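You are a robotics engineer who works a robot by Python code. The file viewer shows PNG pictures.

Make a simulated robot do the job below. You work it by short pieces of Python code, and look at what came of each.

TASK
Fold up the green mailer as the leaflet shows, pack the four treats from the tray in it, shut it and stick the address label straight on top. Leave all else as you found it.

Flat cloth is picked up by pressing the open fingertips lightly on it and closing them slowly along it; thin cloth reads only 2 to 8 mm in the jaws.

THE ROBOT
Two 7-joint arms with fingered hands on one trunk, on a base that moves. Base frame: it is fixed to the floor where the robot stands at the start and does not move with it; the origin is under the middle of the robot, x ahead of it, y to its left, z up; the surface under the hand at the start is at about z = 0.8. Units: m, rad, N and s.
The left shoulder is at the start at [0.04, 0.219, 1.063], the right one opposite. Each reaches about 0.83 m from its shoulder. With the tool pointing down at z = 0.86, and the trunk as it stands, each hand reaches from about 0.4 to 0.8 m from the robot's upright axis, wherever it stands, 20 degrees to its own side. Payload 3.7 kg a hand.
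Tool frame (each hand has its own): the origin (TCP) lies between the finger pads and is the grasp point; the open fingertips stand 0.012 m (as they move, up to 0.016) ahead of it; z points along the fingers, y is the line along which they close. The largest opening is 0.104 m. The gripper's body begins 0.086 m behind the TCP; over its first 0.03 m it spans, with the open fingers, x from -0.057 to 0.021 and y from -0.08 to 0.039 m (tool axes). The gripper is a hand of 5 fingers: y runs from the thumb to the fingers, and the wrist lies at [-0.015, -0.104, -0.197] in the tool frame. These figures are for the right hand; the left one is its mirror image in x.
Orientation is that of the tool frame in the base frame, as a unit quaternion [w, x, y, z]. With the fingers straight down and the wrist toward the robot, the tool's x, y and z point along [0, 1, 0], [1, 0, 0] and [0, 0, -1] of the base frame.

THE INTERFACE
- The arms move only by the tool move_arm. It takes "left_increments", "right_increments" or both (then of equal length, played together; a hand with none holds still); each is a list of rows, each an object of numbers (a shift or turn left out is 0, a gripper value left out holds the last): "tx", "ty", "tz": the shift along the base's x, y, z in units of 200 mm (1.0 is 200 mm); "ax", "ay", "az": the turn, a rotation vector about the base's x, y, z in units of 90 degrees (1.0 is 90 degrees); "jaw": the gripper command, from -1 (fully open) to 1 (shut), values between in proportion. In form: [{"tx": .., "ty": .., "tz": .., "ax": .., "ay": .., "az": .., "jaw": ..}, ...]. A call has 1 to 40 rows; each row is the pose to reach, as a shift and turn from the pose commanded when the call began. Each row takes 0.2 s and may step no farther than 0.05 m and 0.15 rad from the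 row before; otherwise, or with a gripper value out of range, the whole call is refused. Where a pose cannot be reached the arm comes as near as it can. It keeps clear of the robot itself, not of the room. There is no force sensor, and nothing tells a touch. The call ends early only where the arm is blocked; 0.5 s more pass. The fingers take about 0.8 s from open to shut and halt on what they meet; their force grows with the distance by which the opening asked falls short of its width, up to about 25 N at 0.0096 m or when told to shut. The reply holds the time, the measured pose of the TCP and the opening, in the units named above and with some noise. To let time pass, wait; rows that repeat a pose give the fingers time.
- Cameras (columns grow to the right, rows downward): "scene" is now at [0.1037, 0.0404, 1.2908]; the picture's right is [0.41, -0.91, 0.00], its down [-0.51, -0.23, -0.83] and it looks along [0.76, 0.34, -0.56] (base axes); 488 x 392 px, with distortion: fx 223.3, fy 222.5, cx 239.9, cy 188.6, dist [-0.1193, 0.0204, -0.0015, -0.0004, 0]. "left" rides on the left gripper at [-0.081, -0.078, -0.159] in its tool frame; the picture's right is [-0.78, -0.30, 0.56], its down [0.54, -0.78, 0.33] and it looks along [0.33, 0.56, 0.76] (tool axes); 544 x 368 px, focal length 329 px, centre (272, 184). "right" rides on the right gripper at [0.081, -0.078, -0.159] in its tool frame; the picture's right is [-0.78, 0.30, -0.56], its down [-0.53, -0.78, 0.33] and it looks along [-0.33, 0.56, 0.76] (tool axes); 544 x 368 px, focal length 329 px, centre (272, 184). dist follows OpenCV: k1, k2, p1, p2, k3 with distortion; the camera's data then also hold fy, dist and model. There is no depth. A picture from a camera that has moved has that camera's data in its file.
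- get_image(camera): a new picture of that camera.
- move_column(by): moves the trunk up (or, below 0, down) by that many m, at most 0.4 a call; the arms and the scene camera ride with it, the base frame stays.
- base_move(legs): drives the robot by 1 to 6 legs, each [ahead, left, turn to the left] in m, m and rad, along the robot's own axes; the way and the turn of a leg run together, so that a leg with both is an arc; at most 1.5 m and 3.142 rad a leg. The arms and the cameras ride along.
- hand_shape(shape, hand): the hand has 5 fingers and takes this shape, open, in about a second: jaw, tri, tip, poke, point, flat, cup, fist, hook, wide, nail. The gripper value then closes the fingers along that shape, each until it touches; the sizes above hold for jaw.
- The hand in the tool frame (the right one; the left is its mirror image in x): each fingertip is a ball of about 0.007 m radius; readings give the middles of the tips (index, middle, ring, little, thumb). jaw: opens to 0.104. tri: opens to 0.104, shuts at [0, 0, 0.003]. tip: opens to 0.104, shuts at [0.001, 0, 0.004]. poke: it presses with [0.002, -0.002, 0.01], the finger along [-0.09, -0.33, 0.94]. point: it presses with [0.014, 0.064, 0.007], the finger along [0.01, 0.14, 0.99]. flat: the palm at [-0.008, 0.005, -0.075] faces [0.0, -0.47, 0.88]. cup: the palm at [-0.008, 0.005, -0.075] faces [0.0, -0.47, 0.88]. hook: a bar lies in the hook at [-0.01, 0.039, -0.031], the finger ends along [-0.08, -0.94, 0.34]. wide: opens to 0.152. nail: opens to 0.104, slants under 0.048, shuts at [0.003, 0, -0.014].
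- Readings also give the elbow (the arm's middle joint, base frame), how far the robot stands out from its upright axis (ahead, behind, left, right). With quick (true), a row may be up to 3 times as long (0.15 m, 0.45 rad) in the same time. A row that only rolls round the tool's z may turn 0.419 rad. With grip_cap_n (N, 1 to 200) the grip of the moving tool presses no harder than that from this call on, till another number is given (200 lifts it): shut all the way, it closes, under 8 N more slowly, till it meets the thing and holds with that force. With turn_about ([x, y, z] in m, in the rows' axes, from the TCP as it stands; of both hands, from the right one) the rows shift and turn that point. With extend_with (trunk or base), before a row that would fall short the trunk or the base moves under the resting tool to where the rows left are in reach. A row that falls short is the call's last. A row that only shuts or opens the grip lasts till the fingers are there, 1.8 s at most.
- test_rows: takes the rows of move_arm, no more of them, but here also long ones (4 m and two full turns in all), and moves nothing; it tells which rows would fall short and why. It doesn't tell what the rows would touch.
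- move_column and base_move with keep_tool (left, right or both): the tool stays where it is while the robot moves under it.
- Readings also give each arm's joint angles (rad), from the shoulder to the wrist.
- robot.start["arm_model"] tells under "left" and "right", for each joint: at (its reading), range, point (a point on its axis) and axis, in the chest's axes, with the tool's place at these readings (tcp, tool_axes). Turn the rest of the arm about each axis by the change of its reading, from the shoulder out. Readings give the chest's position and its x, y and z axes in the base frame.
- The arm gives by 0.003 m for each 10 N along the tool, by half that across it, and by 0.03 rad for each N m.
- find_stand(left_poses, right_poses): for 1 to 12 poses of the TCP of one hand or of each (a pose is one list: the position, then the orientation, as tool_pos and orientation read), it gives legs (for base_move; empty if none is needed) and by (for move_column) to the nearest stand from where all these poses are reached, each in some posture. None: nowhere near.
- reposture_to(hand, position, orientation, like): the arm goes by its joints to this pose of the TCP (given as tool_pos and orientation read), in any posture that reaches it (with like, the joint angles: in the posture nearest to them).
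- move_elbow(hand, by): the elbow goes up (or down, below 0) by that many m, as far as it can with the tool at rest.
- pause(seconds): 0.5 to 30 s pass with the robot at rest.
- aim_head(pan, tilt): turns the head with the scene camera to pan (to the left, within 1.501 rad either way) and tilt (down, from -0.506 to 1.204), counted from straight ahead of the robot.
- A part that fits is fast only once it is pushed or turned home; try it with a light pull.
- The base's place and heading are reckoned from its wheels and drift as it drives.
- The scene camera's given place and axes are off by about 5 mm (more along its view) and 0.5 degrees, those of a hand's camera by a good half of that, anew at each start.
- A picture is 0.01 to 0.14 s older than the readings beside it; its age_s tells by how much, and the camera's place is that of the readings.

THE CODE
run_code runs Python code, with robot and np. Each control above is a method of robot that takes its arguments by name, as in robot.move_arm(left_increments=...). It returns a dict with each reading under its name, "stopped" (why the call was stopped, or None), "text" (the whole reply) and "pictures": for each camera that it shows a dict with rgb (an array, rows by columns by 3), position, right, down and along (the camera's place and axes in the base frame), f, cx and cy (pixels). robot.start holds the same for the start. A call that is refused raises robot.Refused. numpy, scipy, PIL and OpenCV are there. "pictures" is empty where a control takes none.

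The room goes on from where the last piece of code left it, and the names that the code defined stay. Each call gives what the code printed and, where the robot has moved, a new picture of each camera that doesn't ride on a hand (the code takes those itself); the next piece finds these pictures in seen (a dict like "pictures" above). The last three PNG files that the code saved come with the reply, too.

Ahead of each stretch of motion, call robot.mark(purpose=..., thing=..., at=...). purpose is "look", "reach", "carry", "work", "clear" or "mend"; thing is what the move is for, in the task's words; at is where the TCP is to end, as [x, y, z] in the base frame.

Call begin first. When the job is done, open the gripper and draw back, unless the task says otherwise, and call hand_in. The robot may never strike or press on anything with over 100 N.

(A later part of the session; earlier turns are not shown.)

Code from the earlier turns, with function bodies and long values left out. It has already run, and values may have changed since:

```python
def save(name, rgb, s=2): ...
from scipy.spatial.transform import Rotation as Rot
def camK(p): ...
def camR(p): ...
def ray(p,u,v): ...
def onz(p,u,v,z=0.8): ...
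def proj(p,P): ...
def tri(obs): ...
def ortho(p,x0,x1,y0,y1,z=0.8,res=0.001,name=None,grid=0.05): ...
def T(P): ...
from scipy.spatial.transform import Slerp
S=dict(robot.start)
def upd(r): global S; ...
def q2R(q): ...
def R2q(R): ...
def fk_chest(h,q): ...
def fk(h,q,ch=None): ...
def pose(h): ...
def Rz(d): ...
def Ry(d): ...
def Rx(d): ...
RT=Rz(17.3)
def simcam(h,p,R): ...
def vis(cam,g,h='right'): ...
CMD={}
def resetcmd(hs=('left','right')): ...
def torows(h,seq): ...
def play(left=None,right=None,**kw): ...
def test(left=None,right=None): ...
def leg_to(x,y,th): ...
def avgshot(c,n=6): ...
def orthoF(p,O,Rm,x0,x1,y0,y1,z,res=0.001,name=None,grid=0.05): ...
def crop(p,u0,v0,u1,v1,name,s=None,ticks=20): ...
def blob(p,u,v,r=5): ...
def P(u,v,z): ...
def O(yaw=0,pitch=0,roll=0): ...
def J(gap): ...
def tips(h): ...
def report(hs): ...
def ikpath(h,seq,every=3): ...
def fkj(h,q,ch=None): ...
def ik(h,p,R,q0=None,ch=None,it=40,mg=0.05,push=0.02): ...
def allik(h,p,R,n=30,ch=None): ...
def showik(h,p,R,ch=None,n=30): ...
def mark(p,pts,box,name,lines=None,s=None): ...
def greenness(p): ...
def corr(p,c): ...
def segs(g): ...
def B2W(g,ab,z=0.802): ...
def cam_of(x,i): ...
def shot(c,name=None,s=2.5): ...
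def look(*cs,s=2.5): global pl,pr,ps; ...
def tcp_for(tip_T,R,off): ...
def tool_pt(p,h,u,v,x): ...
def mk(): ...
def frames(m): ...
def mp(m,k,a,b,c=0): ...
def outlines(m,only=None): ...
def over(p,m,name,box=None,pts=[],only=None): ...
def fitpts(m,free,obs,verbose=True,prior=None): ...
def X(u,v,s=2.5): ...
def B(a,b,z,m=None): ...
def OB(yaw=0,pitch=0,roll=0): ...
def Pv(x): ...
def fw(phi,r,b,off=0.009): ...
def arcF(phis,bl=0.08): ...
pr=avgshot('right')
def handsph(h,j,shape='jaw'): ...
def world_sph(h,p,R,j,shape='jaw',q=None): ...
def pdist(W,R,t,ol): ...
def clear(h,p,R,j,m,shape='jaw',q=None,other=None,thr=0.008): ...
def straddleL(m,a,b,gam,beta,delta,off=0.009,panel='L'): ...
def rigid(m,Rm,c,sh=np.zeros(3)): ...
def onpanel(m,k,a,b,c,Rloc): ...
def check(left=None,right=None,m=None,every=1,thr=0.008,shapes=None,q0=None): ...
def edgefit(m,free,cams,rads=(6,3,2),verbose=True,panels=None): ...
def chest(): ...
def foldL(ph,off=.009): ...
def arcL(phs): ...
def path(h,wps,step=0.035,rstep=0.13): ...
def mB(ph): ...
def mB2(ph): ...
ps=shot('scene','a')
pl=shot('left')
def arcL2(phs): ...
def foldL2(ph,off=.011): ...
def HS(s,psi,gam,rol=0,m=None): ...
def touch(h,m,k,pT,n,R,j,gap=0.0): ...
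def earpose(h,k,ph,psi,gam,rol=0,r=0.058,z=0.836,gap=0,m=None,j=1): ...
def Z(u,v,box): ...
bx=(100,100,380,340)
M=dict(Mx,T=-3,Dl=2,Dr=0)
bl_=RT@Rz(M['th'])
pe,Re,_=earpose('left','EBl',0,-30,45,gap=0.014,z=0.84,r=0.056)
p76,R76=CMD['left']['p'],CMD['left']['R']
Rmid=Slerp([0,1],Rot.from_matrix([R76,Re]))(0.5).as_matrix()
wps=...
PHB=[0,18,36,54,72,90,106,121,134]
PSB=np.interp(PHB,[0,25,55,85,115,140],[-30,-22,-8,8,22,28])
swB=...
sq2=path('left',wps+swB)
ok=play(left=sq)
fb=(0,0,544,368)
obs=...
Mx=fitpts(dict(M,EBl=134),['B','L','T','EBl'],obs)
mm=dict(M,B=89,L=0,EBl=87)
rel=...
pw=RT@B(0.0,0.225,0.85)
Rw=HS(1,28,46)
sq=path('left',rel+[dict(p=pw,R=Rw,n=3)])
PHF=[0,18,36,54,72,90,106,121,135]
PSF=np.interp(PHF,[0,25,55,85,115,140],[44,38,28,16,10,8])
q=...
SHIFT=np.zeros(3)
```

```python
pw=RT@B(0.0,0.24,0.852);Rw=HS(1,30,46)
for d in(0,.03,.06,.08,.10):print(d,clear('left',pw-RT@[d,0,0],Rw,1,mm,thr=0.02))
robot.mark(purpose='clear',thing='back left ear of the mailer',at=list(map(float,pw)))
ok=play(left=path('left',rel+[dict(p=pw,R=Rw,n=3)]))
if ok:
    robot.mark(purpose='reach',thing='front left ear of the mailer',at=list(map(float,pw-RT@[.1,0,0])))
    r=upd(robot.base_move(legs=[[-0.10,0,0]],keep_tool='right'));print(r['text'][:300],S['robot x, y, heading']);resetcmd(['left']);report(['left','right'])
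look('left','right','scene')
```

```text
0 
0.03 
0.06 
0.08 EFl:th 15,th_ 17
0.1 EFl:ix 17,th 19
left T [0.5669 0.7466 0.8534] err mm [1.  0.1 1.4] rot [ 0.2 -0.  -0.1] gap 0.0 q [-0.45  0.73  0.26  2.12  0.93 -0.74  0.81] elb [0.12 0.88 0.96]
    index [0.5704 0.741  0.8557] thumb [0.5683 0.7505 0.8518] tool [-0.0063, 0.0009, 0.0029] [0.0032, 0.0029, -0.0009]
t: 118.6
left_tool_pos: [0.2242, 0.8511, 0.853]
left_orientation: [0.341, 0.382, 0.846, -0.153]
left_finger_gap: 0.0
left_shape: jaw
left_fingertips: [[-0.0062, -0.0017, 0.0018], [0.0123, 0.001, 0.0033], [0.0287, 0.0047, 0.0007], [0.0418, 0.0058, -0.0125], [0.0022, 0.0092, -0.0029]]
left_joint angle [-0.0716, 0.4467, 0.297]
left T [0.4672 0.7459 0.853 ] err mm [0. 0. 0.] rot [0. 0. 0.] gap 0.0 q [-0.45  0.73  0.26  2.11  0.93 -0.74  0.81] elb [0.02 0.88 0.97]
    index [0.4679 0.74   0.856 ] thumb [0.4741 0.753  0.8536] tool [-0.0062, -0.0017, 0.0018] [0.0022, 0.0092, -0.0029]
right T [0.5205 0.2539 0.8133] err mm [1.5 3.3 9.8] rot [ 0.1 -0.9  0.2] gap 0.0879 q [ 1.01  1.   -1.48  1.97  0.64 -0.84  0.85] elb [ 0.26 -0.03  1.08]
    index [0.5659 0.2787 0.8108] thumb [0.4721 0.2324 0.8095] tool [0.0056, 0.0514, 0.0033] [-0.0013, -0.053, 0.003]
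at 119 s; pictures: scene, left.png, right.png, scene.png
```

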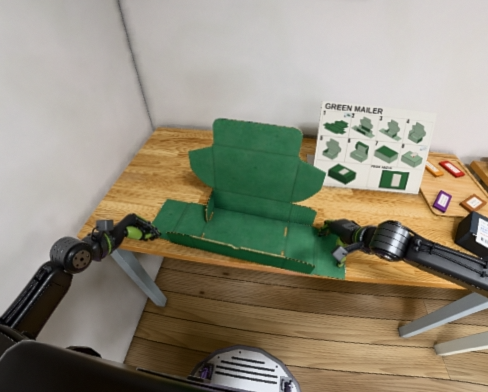

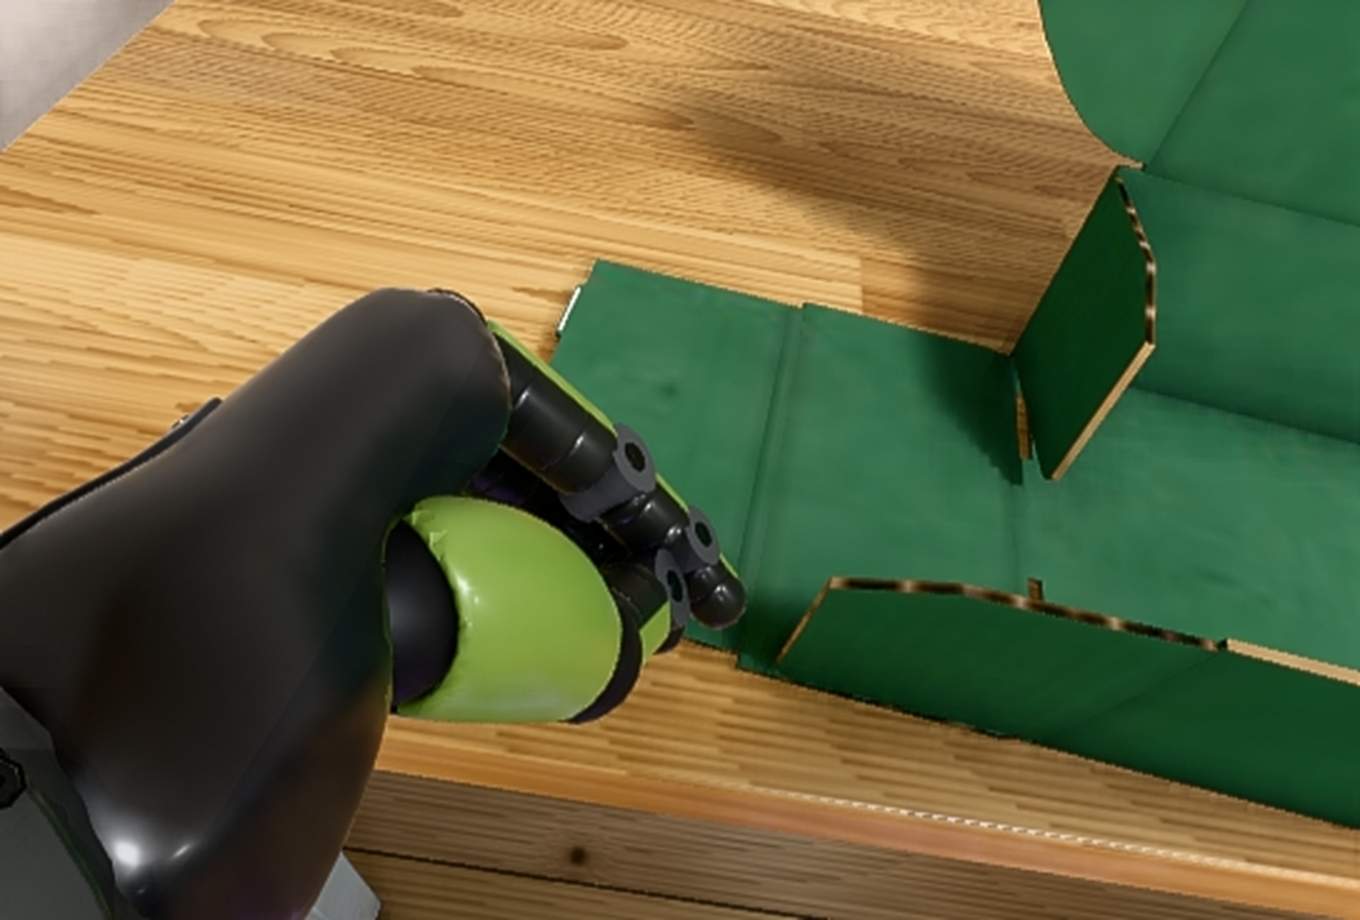

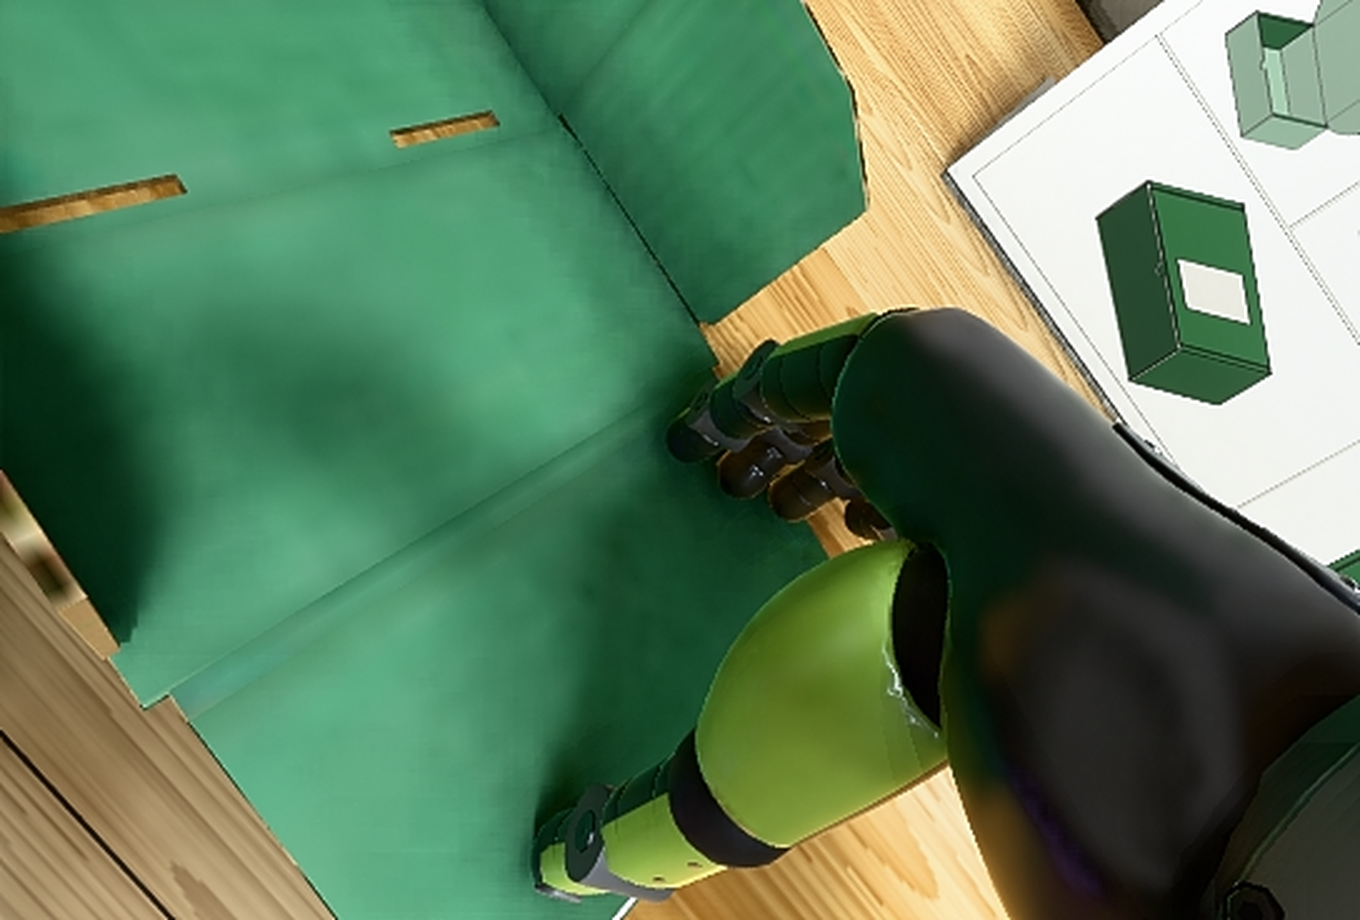

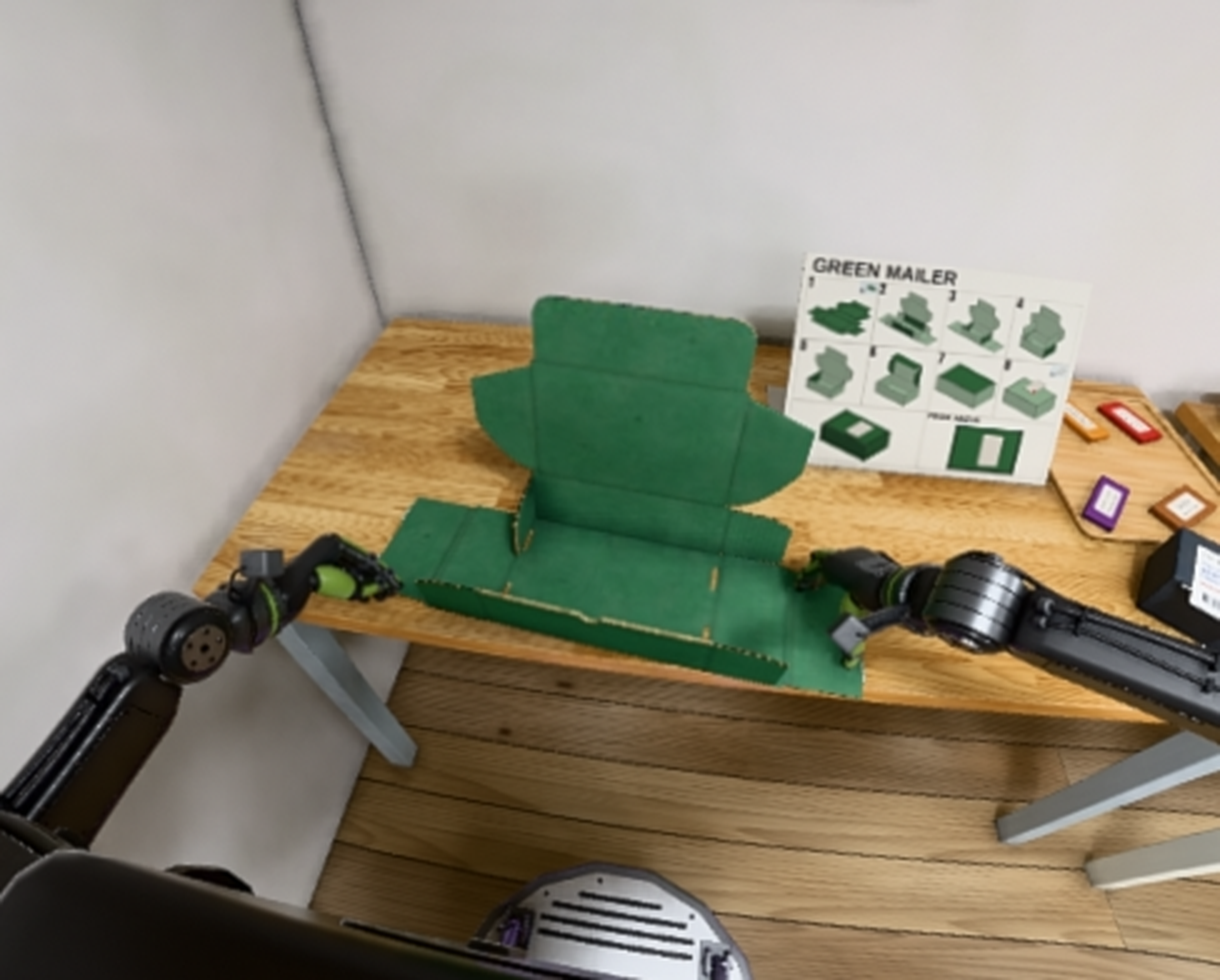

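```python
obs=[(pl,'EBl',0.146,0.202,*X(1150,346)),(pl,'EBl',0.085,0.202,*X(1054,477)),(pl,'EBl',0.159,0.179,*X(1152,262)),(pl,'B',0.1655,0.1255,*X(1117,168)),
 (pl,'EFl',-0.146,0.202,*X(833,582)),(pl,'EFl',-0.085,0.202,*X(779,661)),(pl,'F',-0.1643,0.1255,*X(1226,645)),(pl,'Il',0.075,0.2988,*X(597,261)),(pl,'Sl',0.083,0.213,*X(804,303)),(pl,'Sl',-0.083,0.213,*X(737,667)),
 (pr,'EBr',0.146,-0.202,*X(865,208)),(pr,'EBr',0.159,-0.179,*X(854,88)),(pr,'base',0.0432,-0.1226,*X(445,130)),(pr,'Sr',-0.083,-0.213,*X(143,706)),(pr,'Sr',0.083,-0.213,*X(718,362)),
 (ps,'Dr',0.292,-0.19,*X(813,430)),(ps,'Dl',0.292,0.19,*X(472,379)),(ps,'T',(0.399,-0.09),(0.399,0.09),*X(570,297)),(ps,'T',(0.399,-0.09),(0.399,0.09),*X(720,315))]
Mx=fitpts(dict(M,EBl=87,B=88,L=-3),['u','v','th','B','L','T','F','EBl'],obs)
over(pl,Mx,'left');crop(pl,200,90,260,150,'tab',ticks=10)
```

```text
{'u': 0.5395, 'v': 0.5077, 'th': -5.4439, 'B': 84.7139, 'L': -0.9425, 'T': -7.7458, 'F': 82.5693, 'EBl': 93.5046} [ 0.3 -0.8 -1.8  2.7  1.4 -0.1  3.1 -3.9  0.2 -0.  -0.8  1.   2.9 -0.4  0.4 -0.4  0.1 -1.9 -0.4 -1.1 -0.9 -1.9 -0.6 -0.6  0.1 -1.4 -0.6  0.2  0.3
 -0.8  0.5  0.4  0.3 -0.3 -0.2  0.2]
at 119 s; pictures: left.png, tab.png
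```

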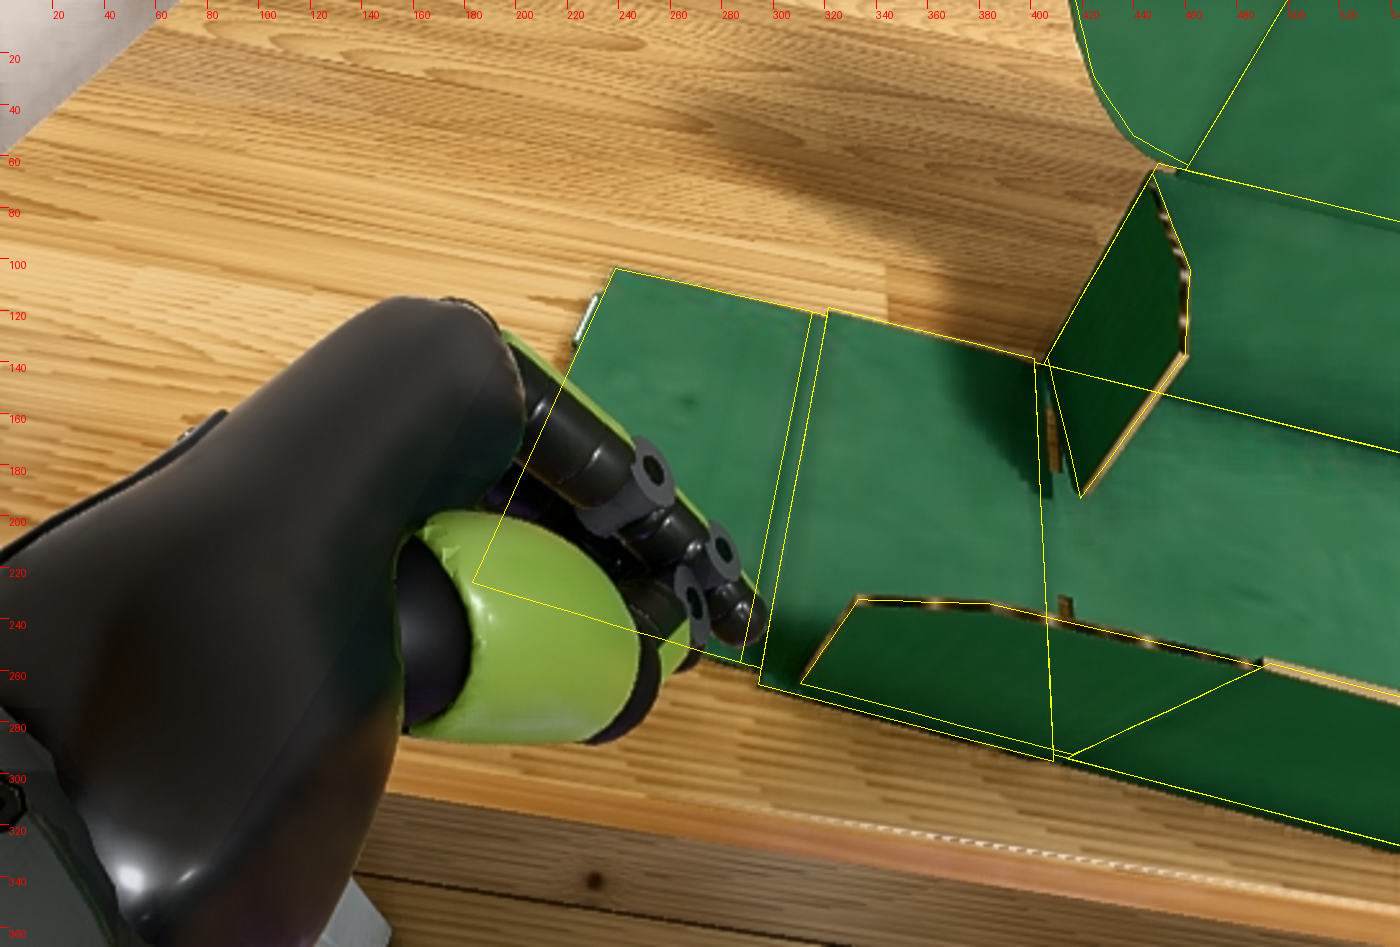

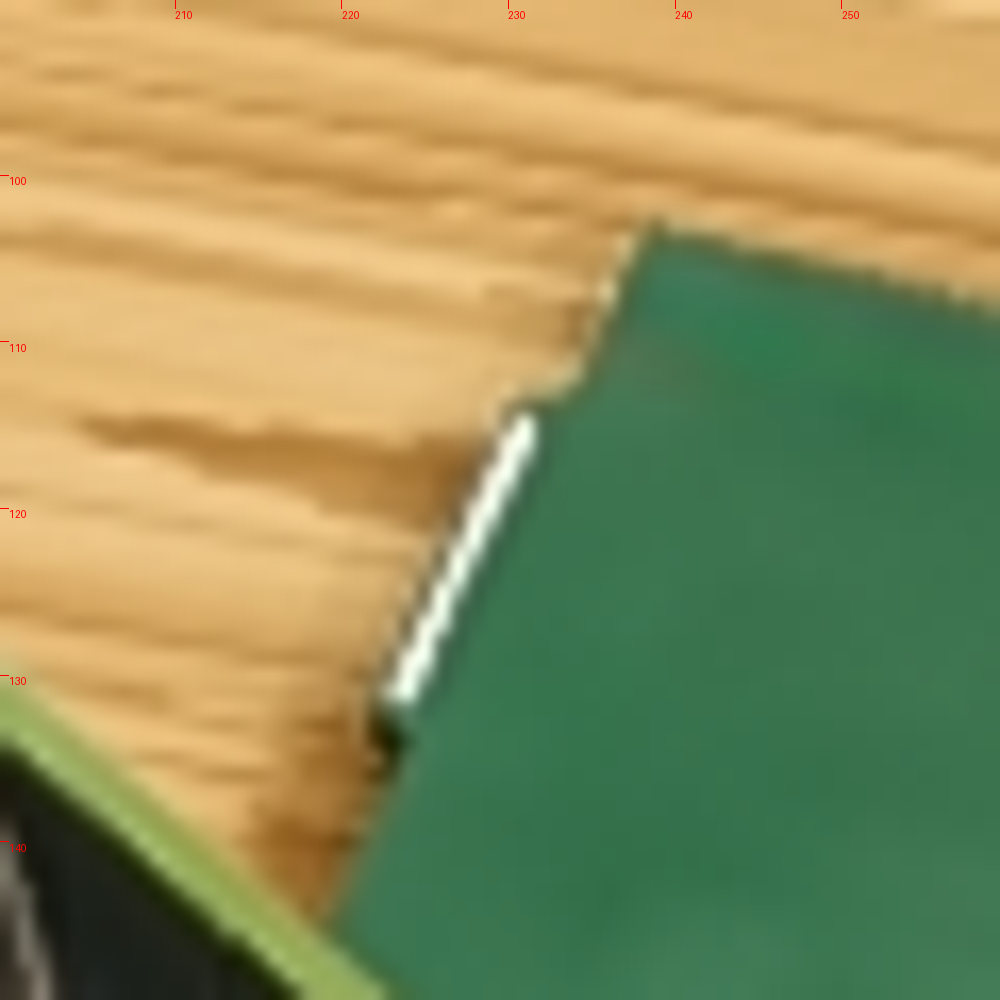

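```python
M=dict(Mx,B=86,L=-2);bl_=RT@Rz(M['th']);JC=J(0.003)
def sweep(h,k,PH_,PS_,m,rr=(.056,.056),z=0.837,gam=48):
    return [dict(zip(('p','R'),earpose(h,k,ph,psi,gam,r=np.interp(ph,[50,120],rr),z=z,m=m)[:2]),n=1) for ph,psi in zip(PH_,PS_)]
PHF=[0,18,36,54,72,90,106,120,132];PSF=np.interp(PHF,[0,25,55,85,115,140],[42,37,28,16,9,6])
swF=sweep('left','EFl',PHF,PSF,M,(.056,.05))
pe,Re,_=earpose('left','EFl',0,42,48,gap=0.011,z=0.84,r=0.058)
ap=path('left',[dict(p=pe+bl_@[-0.004,0.022,0.004],R=Re,j=JC,n=2),dict(p=pe,n=1)]);check(left=ap,m=M,thr=0.012)
sq=path('left',[dict(p=pe+bl_@[-0.004,0.022,0.004],R=Re,j=JC,n=2),dict(p=pe,n=1)]+swF[1:]);print(len(sq))
robot.mark(purpose='work',thing='front left ear of the mailer',at=list(map(float,swF[-1]['p'])))
play(left=sq)
look('left','scene');over(pl,dict(M,EFl=132),'left')
```

```text
l 0 [0.451 0.735 0.848]   EFl:ix 11
l 2 [0.436 0.702 0.84 ]  [-0.5   0.39  0.19  2.33  0.39 -0.9   1.05] EFl:ix_ 10
11
left T [0.5114 0.6158 0.8366] err mm [-0.9  0.3 -0.4] rot [-0.3 -0.1  0.2] gap 0.0016 q [ 0.01  0.66 -0.19  1.95  0.99 -0.88  0.58] elb [0.13 0.85 0.93]
    index [0.5123 0.6099 0.8384] thumb [0.5197 0.6194 0.839 ] tool [-0.0056, 0.0008, 0.0026] [0.0009, 0.0085, -0.004]
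at 122 s; pictures: scene, scene.png, left.png
```

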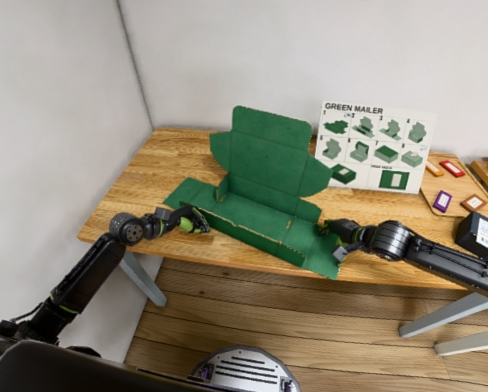

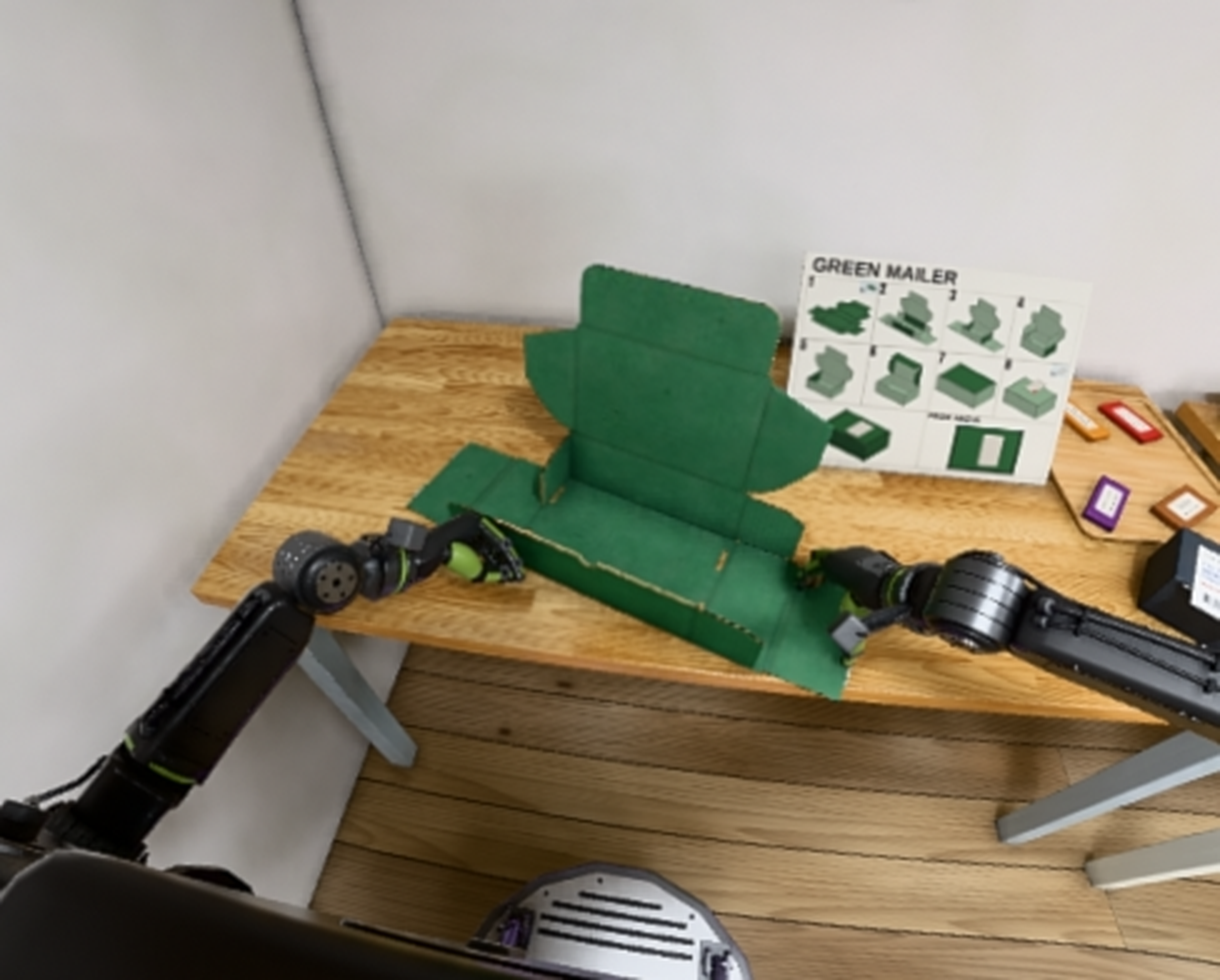

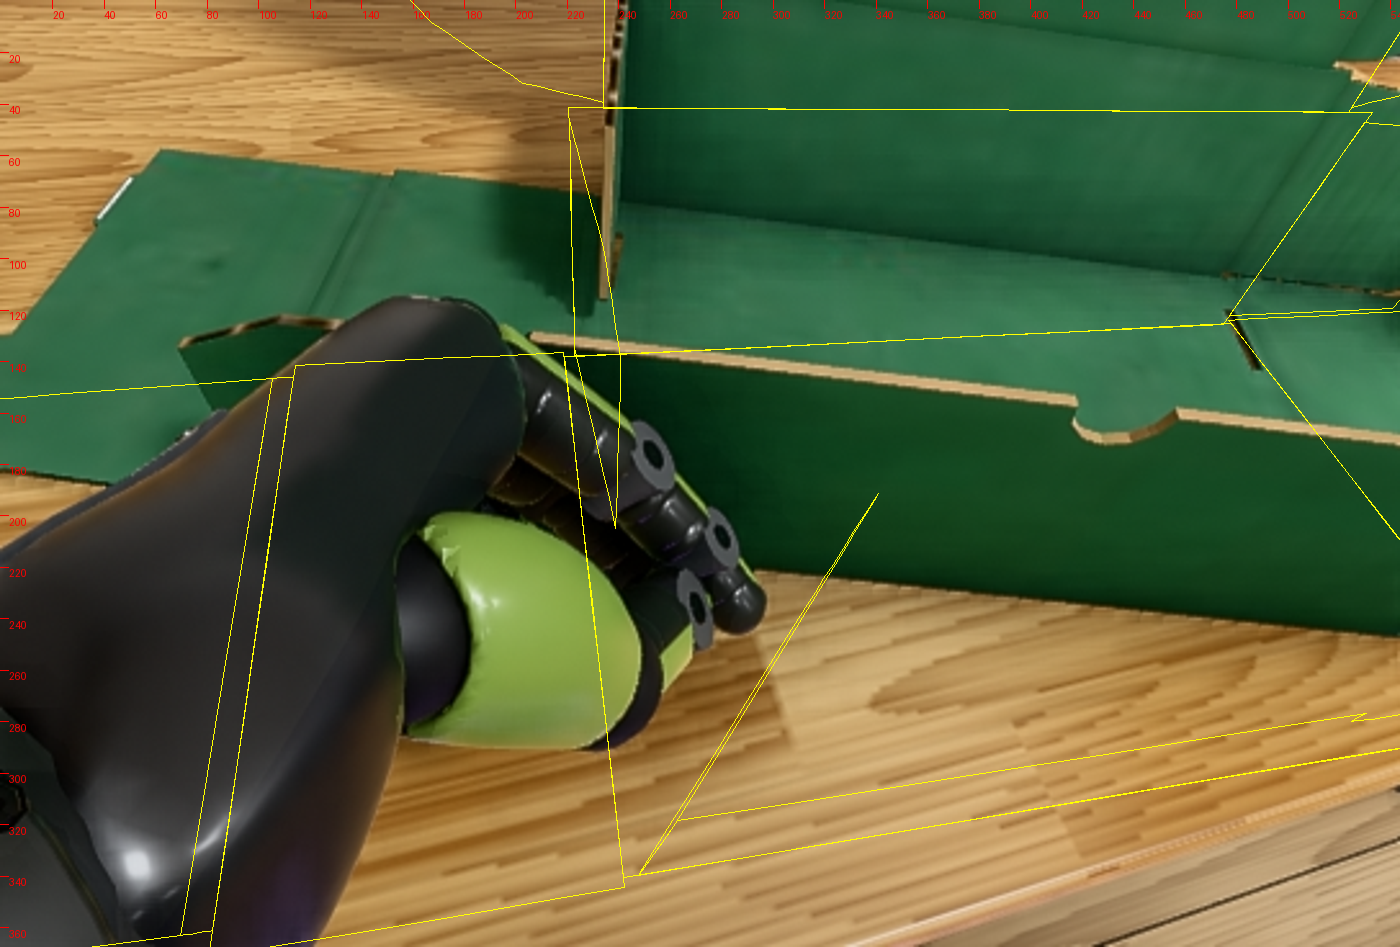

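```python
look('right')
obs=[(pl,'Il',0.075,0.2988,*Z(161,150,fb)),(pl,'Sl',0.083,0.213,*Z(394,170,fb)),(pl,'EBl',0.085,0.202,*Z(603,299,fb)),(pl,'F',-0.1643,0.011,*Z(1076,400,fb)),(pl,'F',-0.1643,-0.011,*Z(1180,412,fb)),
 (pl,'EFl',-0.146,0.202,*Z(181,345,fb)),(pl,'base',0.0432,-0.1226,*Z(1242,340,fb)),(pl,'B',0.1655,-0.1165,*Z(1336,65,fb)),(pl,'F',(-0.1643,0.1),(-0.1643,-0.1),*Z(600,345,fb)),
 (ps,'Dr',0.292,-0.19,*X(833,427)),(ps,'Dl',0.292,0.19,*X(525,335)),(ps,'Ir',-0.075,-0.2988,*X(840,700)),(ps,'Il',0.075,0.2988,*X(471,443)),(ps,'Il',-0.075,0.2988,*X(409,509)),(ps,'Sr',-0.083,-0.213,*X(752,668))]
Mx=fitpts(dict(M,th=-20,u=0.6),['u','v','th','B','L','F','EBl','EFl'],obs)
over(pl,Mx,'left');over(pr,Mx,'right');over(ps,Mx,'scene',box=(130,90,380,300));report(['right'])
```

```text
{'u': 0.5983, 'v': 0.5014, 'th': -18.9641, 'B': 83.5465, 'L': 0.9348, 'F': 86.6844, 'EBl': 93.7489, 'EFl': 1.9708} [ 0.5  0.5 -0.1 -0.8 -0.1  1.4  0.9  0.1  0.4  0.2 -1.9 -1.2  1.4 -0.4 -1.  -1.7  0.6 -0.3  0.   0.3  0.3 -0.9  0.   0.3  0.  -0.5 -0.8  3.5  2.5]
right T [0.5228 0.2524 0.8143] err mm [ 3.8  1.8 10.8] rot [ 0.3 -1.   0.2] gap 0.0884 q [ 1.    1.   -1.48  1.98  0.63 -0.84  0.86] elb [ 0.26 -0.03  1.08]
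    index [0.5682 0.2772 0.812 ] thumb [0.4754 0.2319 0.8103] tool [0.0056, 0.0514, 0.0033] [-0.0007, -0.0517, 0.003]
at 122 s; pictures: left.png, right.png, scene.png
```

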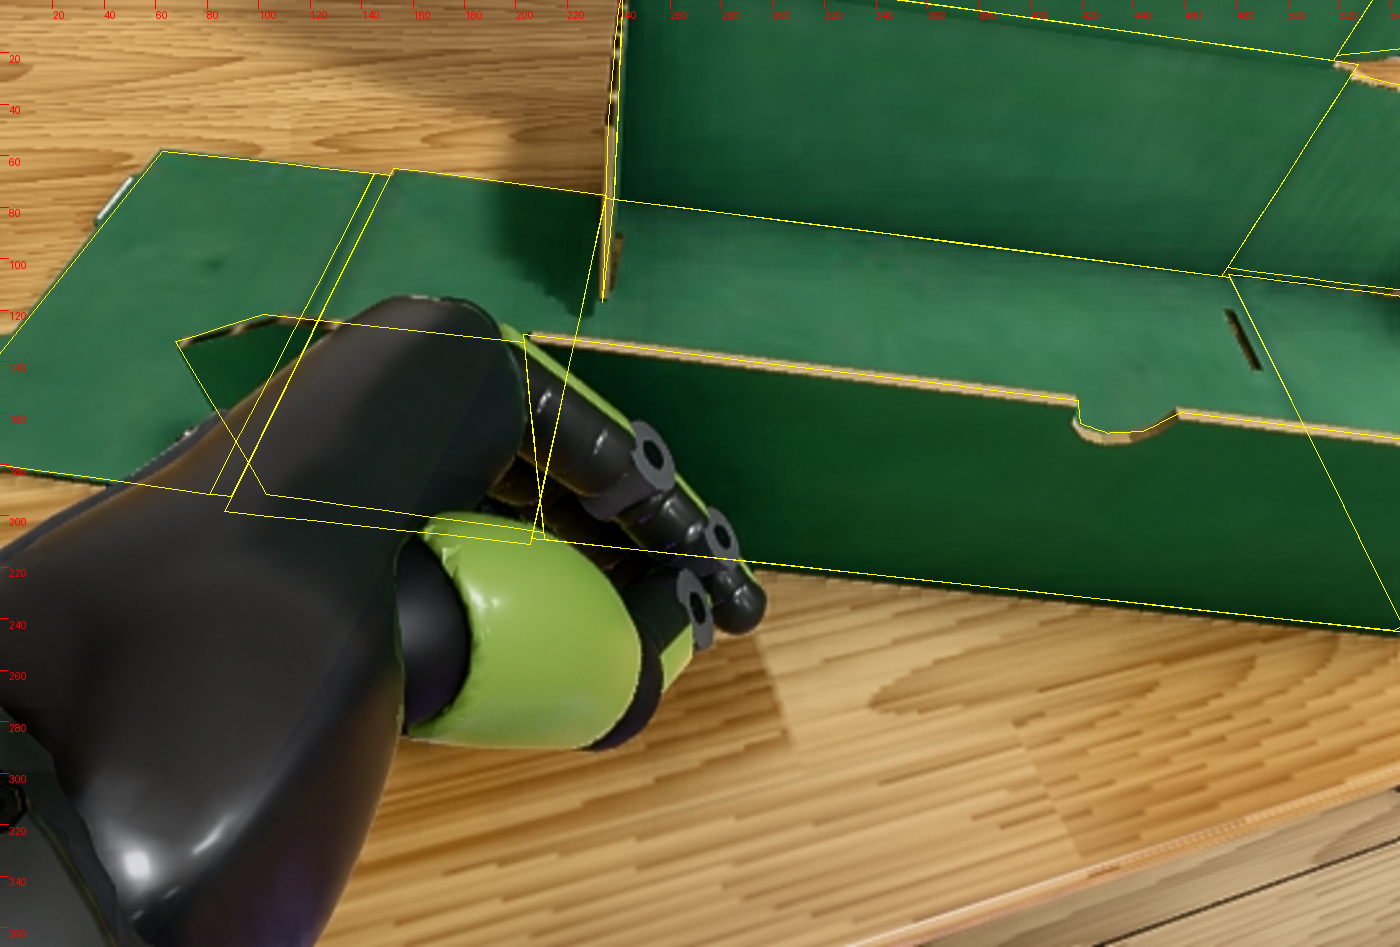

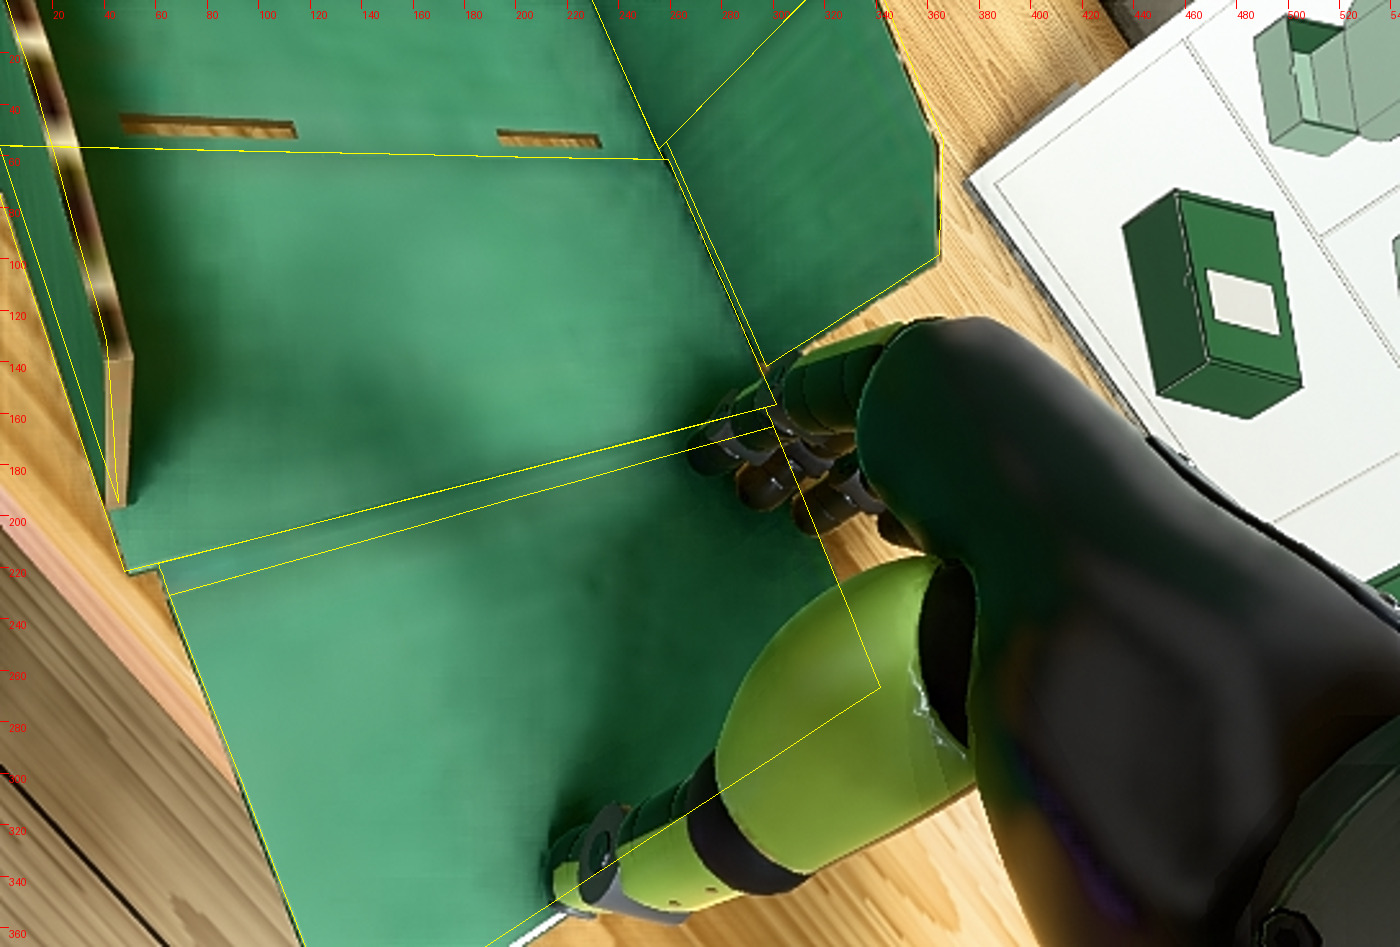

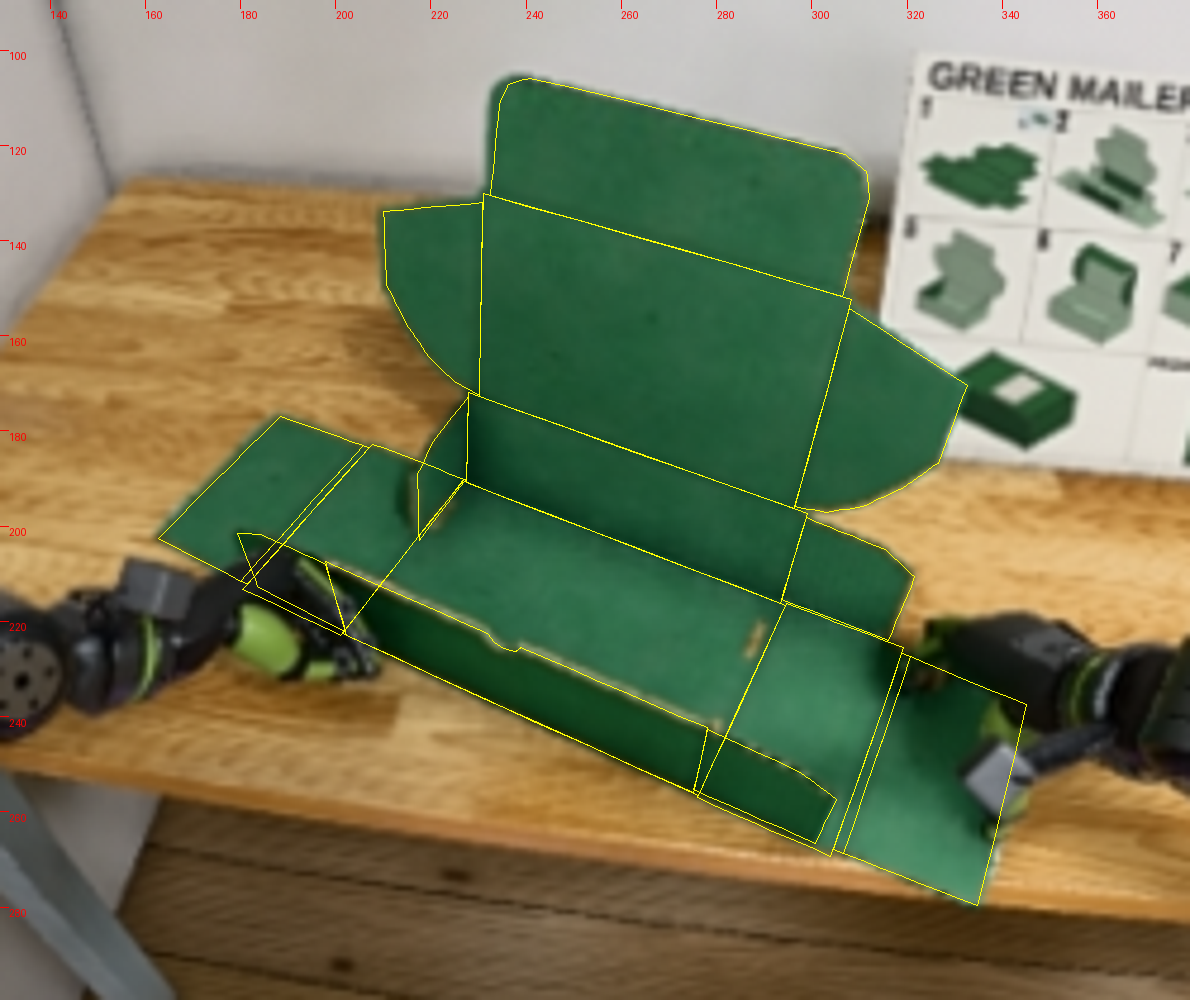

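```python
M=dict(Mx,F=85,EFl=0);bl_=RT@Rz(M['th']);resetcmd(['right'])
pp=CMD['right']['p']+bl_@[0,0.009,0]
rs=path('right',[dict(p=pp+[0,0,0.001],n=1),dict(p=pp-[0,0,0.004],n=1),dict(p=pp-[0,0,0.011],n=1)])
PSF=np.interp(PHF,[0,25,55,85,115,140],[46,40,30,17,10,7])
swF=sweep('left','EFl',PHF,PSF,M,(.056,.05))
pe,Re,_=earpose('left','EFl',0,46,48,gap=0.007,z=0.838,r=0.058)
ap=path('left',[dict(p=CMD['left']['p']+bl_@[-0.012,0.025,0.002],j=J(0.006),n=1),dict(p=pe,R=Re,n=3)]);check(left=ap,m=M,thr=0.012)
sq=path('left',[dict(p=CMD['left']['p']+bl_@[-0.012,0.025,0.002],j=J(0.006),n=1),dict(p=pe,R=Re,n=3)]+swF[1:]);check(left=sq[len(ap):],m=None)
robot.mark(purpose='mend',thing='front left ear of the mailer',at=list(map(float,pe)))
play(left=ap,right=rs)
```

```text
l 0 [0.509 0.643 0.839]   F:ix_ 10 | EFl:mi_ 4,ix_ 7
l 1 [0.519 0.66  0.839]   EFl:mi_ 5,ix_ 6
l 2 [0.53  0.677 0.838]   EFl:ix_ 6,mi_ 6
l 3 [0.54  0.695 0.838]   EFl:ix_ 6,mi_ 11
l 4 [0.55  0.712 0.838]  [-0.07  0.59  0.01  1.94  0.66 -0.88  0.92] EFl:ix_ 6,ix 9
l 7 [0.599 0.612 0.837]  [ 0.44  0.59 -0.37  1.47  1.32 -0.99  0.16] 
left T [0.5505 0.7134 0.838 ] err mm [0.1 1.5 0. ] rot [-0.2 -0.1 -0.1] gap 0.0023 q [-0.07  0.58  0.01  1.94  0.67 -0.88  0.91] elb [0.11 0.84 0.92]
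    index [0.5536 0.7091 0.8414] thumb [0.5566 0.7202 0.8404] tool [-0.0061, 0.0008, 0.001] [0.0009, 0.0085, -0.004]
right T [0.5263 0.2585 0.8137] err mm [ 0.6 -2.4 10.4] rot [-0.3 -0.3 -0.2] gap 0.0899 q [ 1.    0.97 -1.47  1.96  0.62 -0.86  0.86] elb [ 0.27 -0.03  1.08]
    index [0.5717 0.2832 0.8115] thumb [0.4772 0.2379 0.8097] tool [0.0056, 0.0514, 0.0033] [-0.0003, -0.0533, 0.0028]
at 124 s; pictures: scene
```

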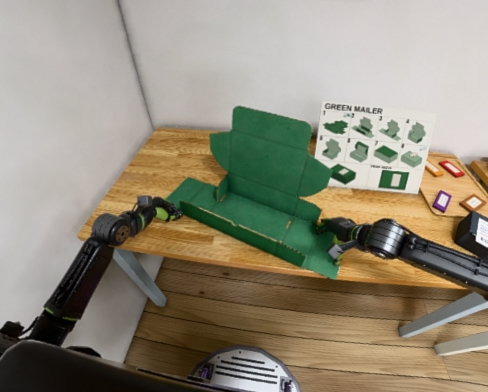

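```python
robot.mark(purpose='work',thing='front left ear of the mailer',at=list(map(float,swF[-1]['p'])))
play(left=path('left',swF[1:]))
look('left','scene');over(pl,dict(M,EFl=132),'left');over(ps,dict(M,EFl=132),'scene',box=(130,90,380,300))
```

```text
left T [0.5975 0.613  0.8375] err mm [-1.5  0.8  0.5] rot [-0.  -0.4  0.3] gap 0.0023 q [ 0.43  0.57 -0.34  1.47  1.3  -1.01  0.16] elb [0.23 0.83 0.95]
    index [0.5967 0.6085 0.8409] thumb [0.6065 0.6147 0.8399] tool [-0.0057, 0.0001, 0.0006] [0.0009, 0.0085, -0.004]
at 127 s; pictures: scene, left.png, scene.png
```

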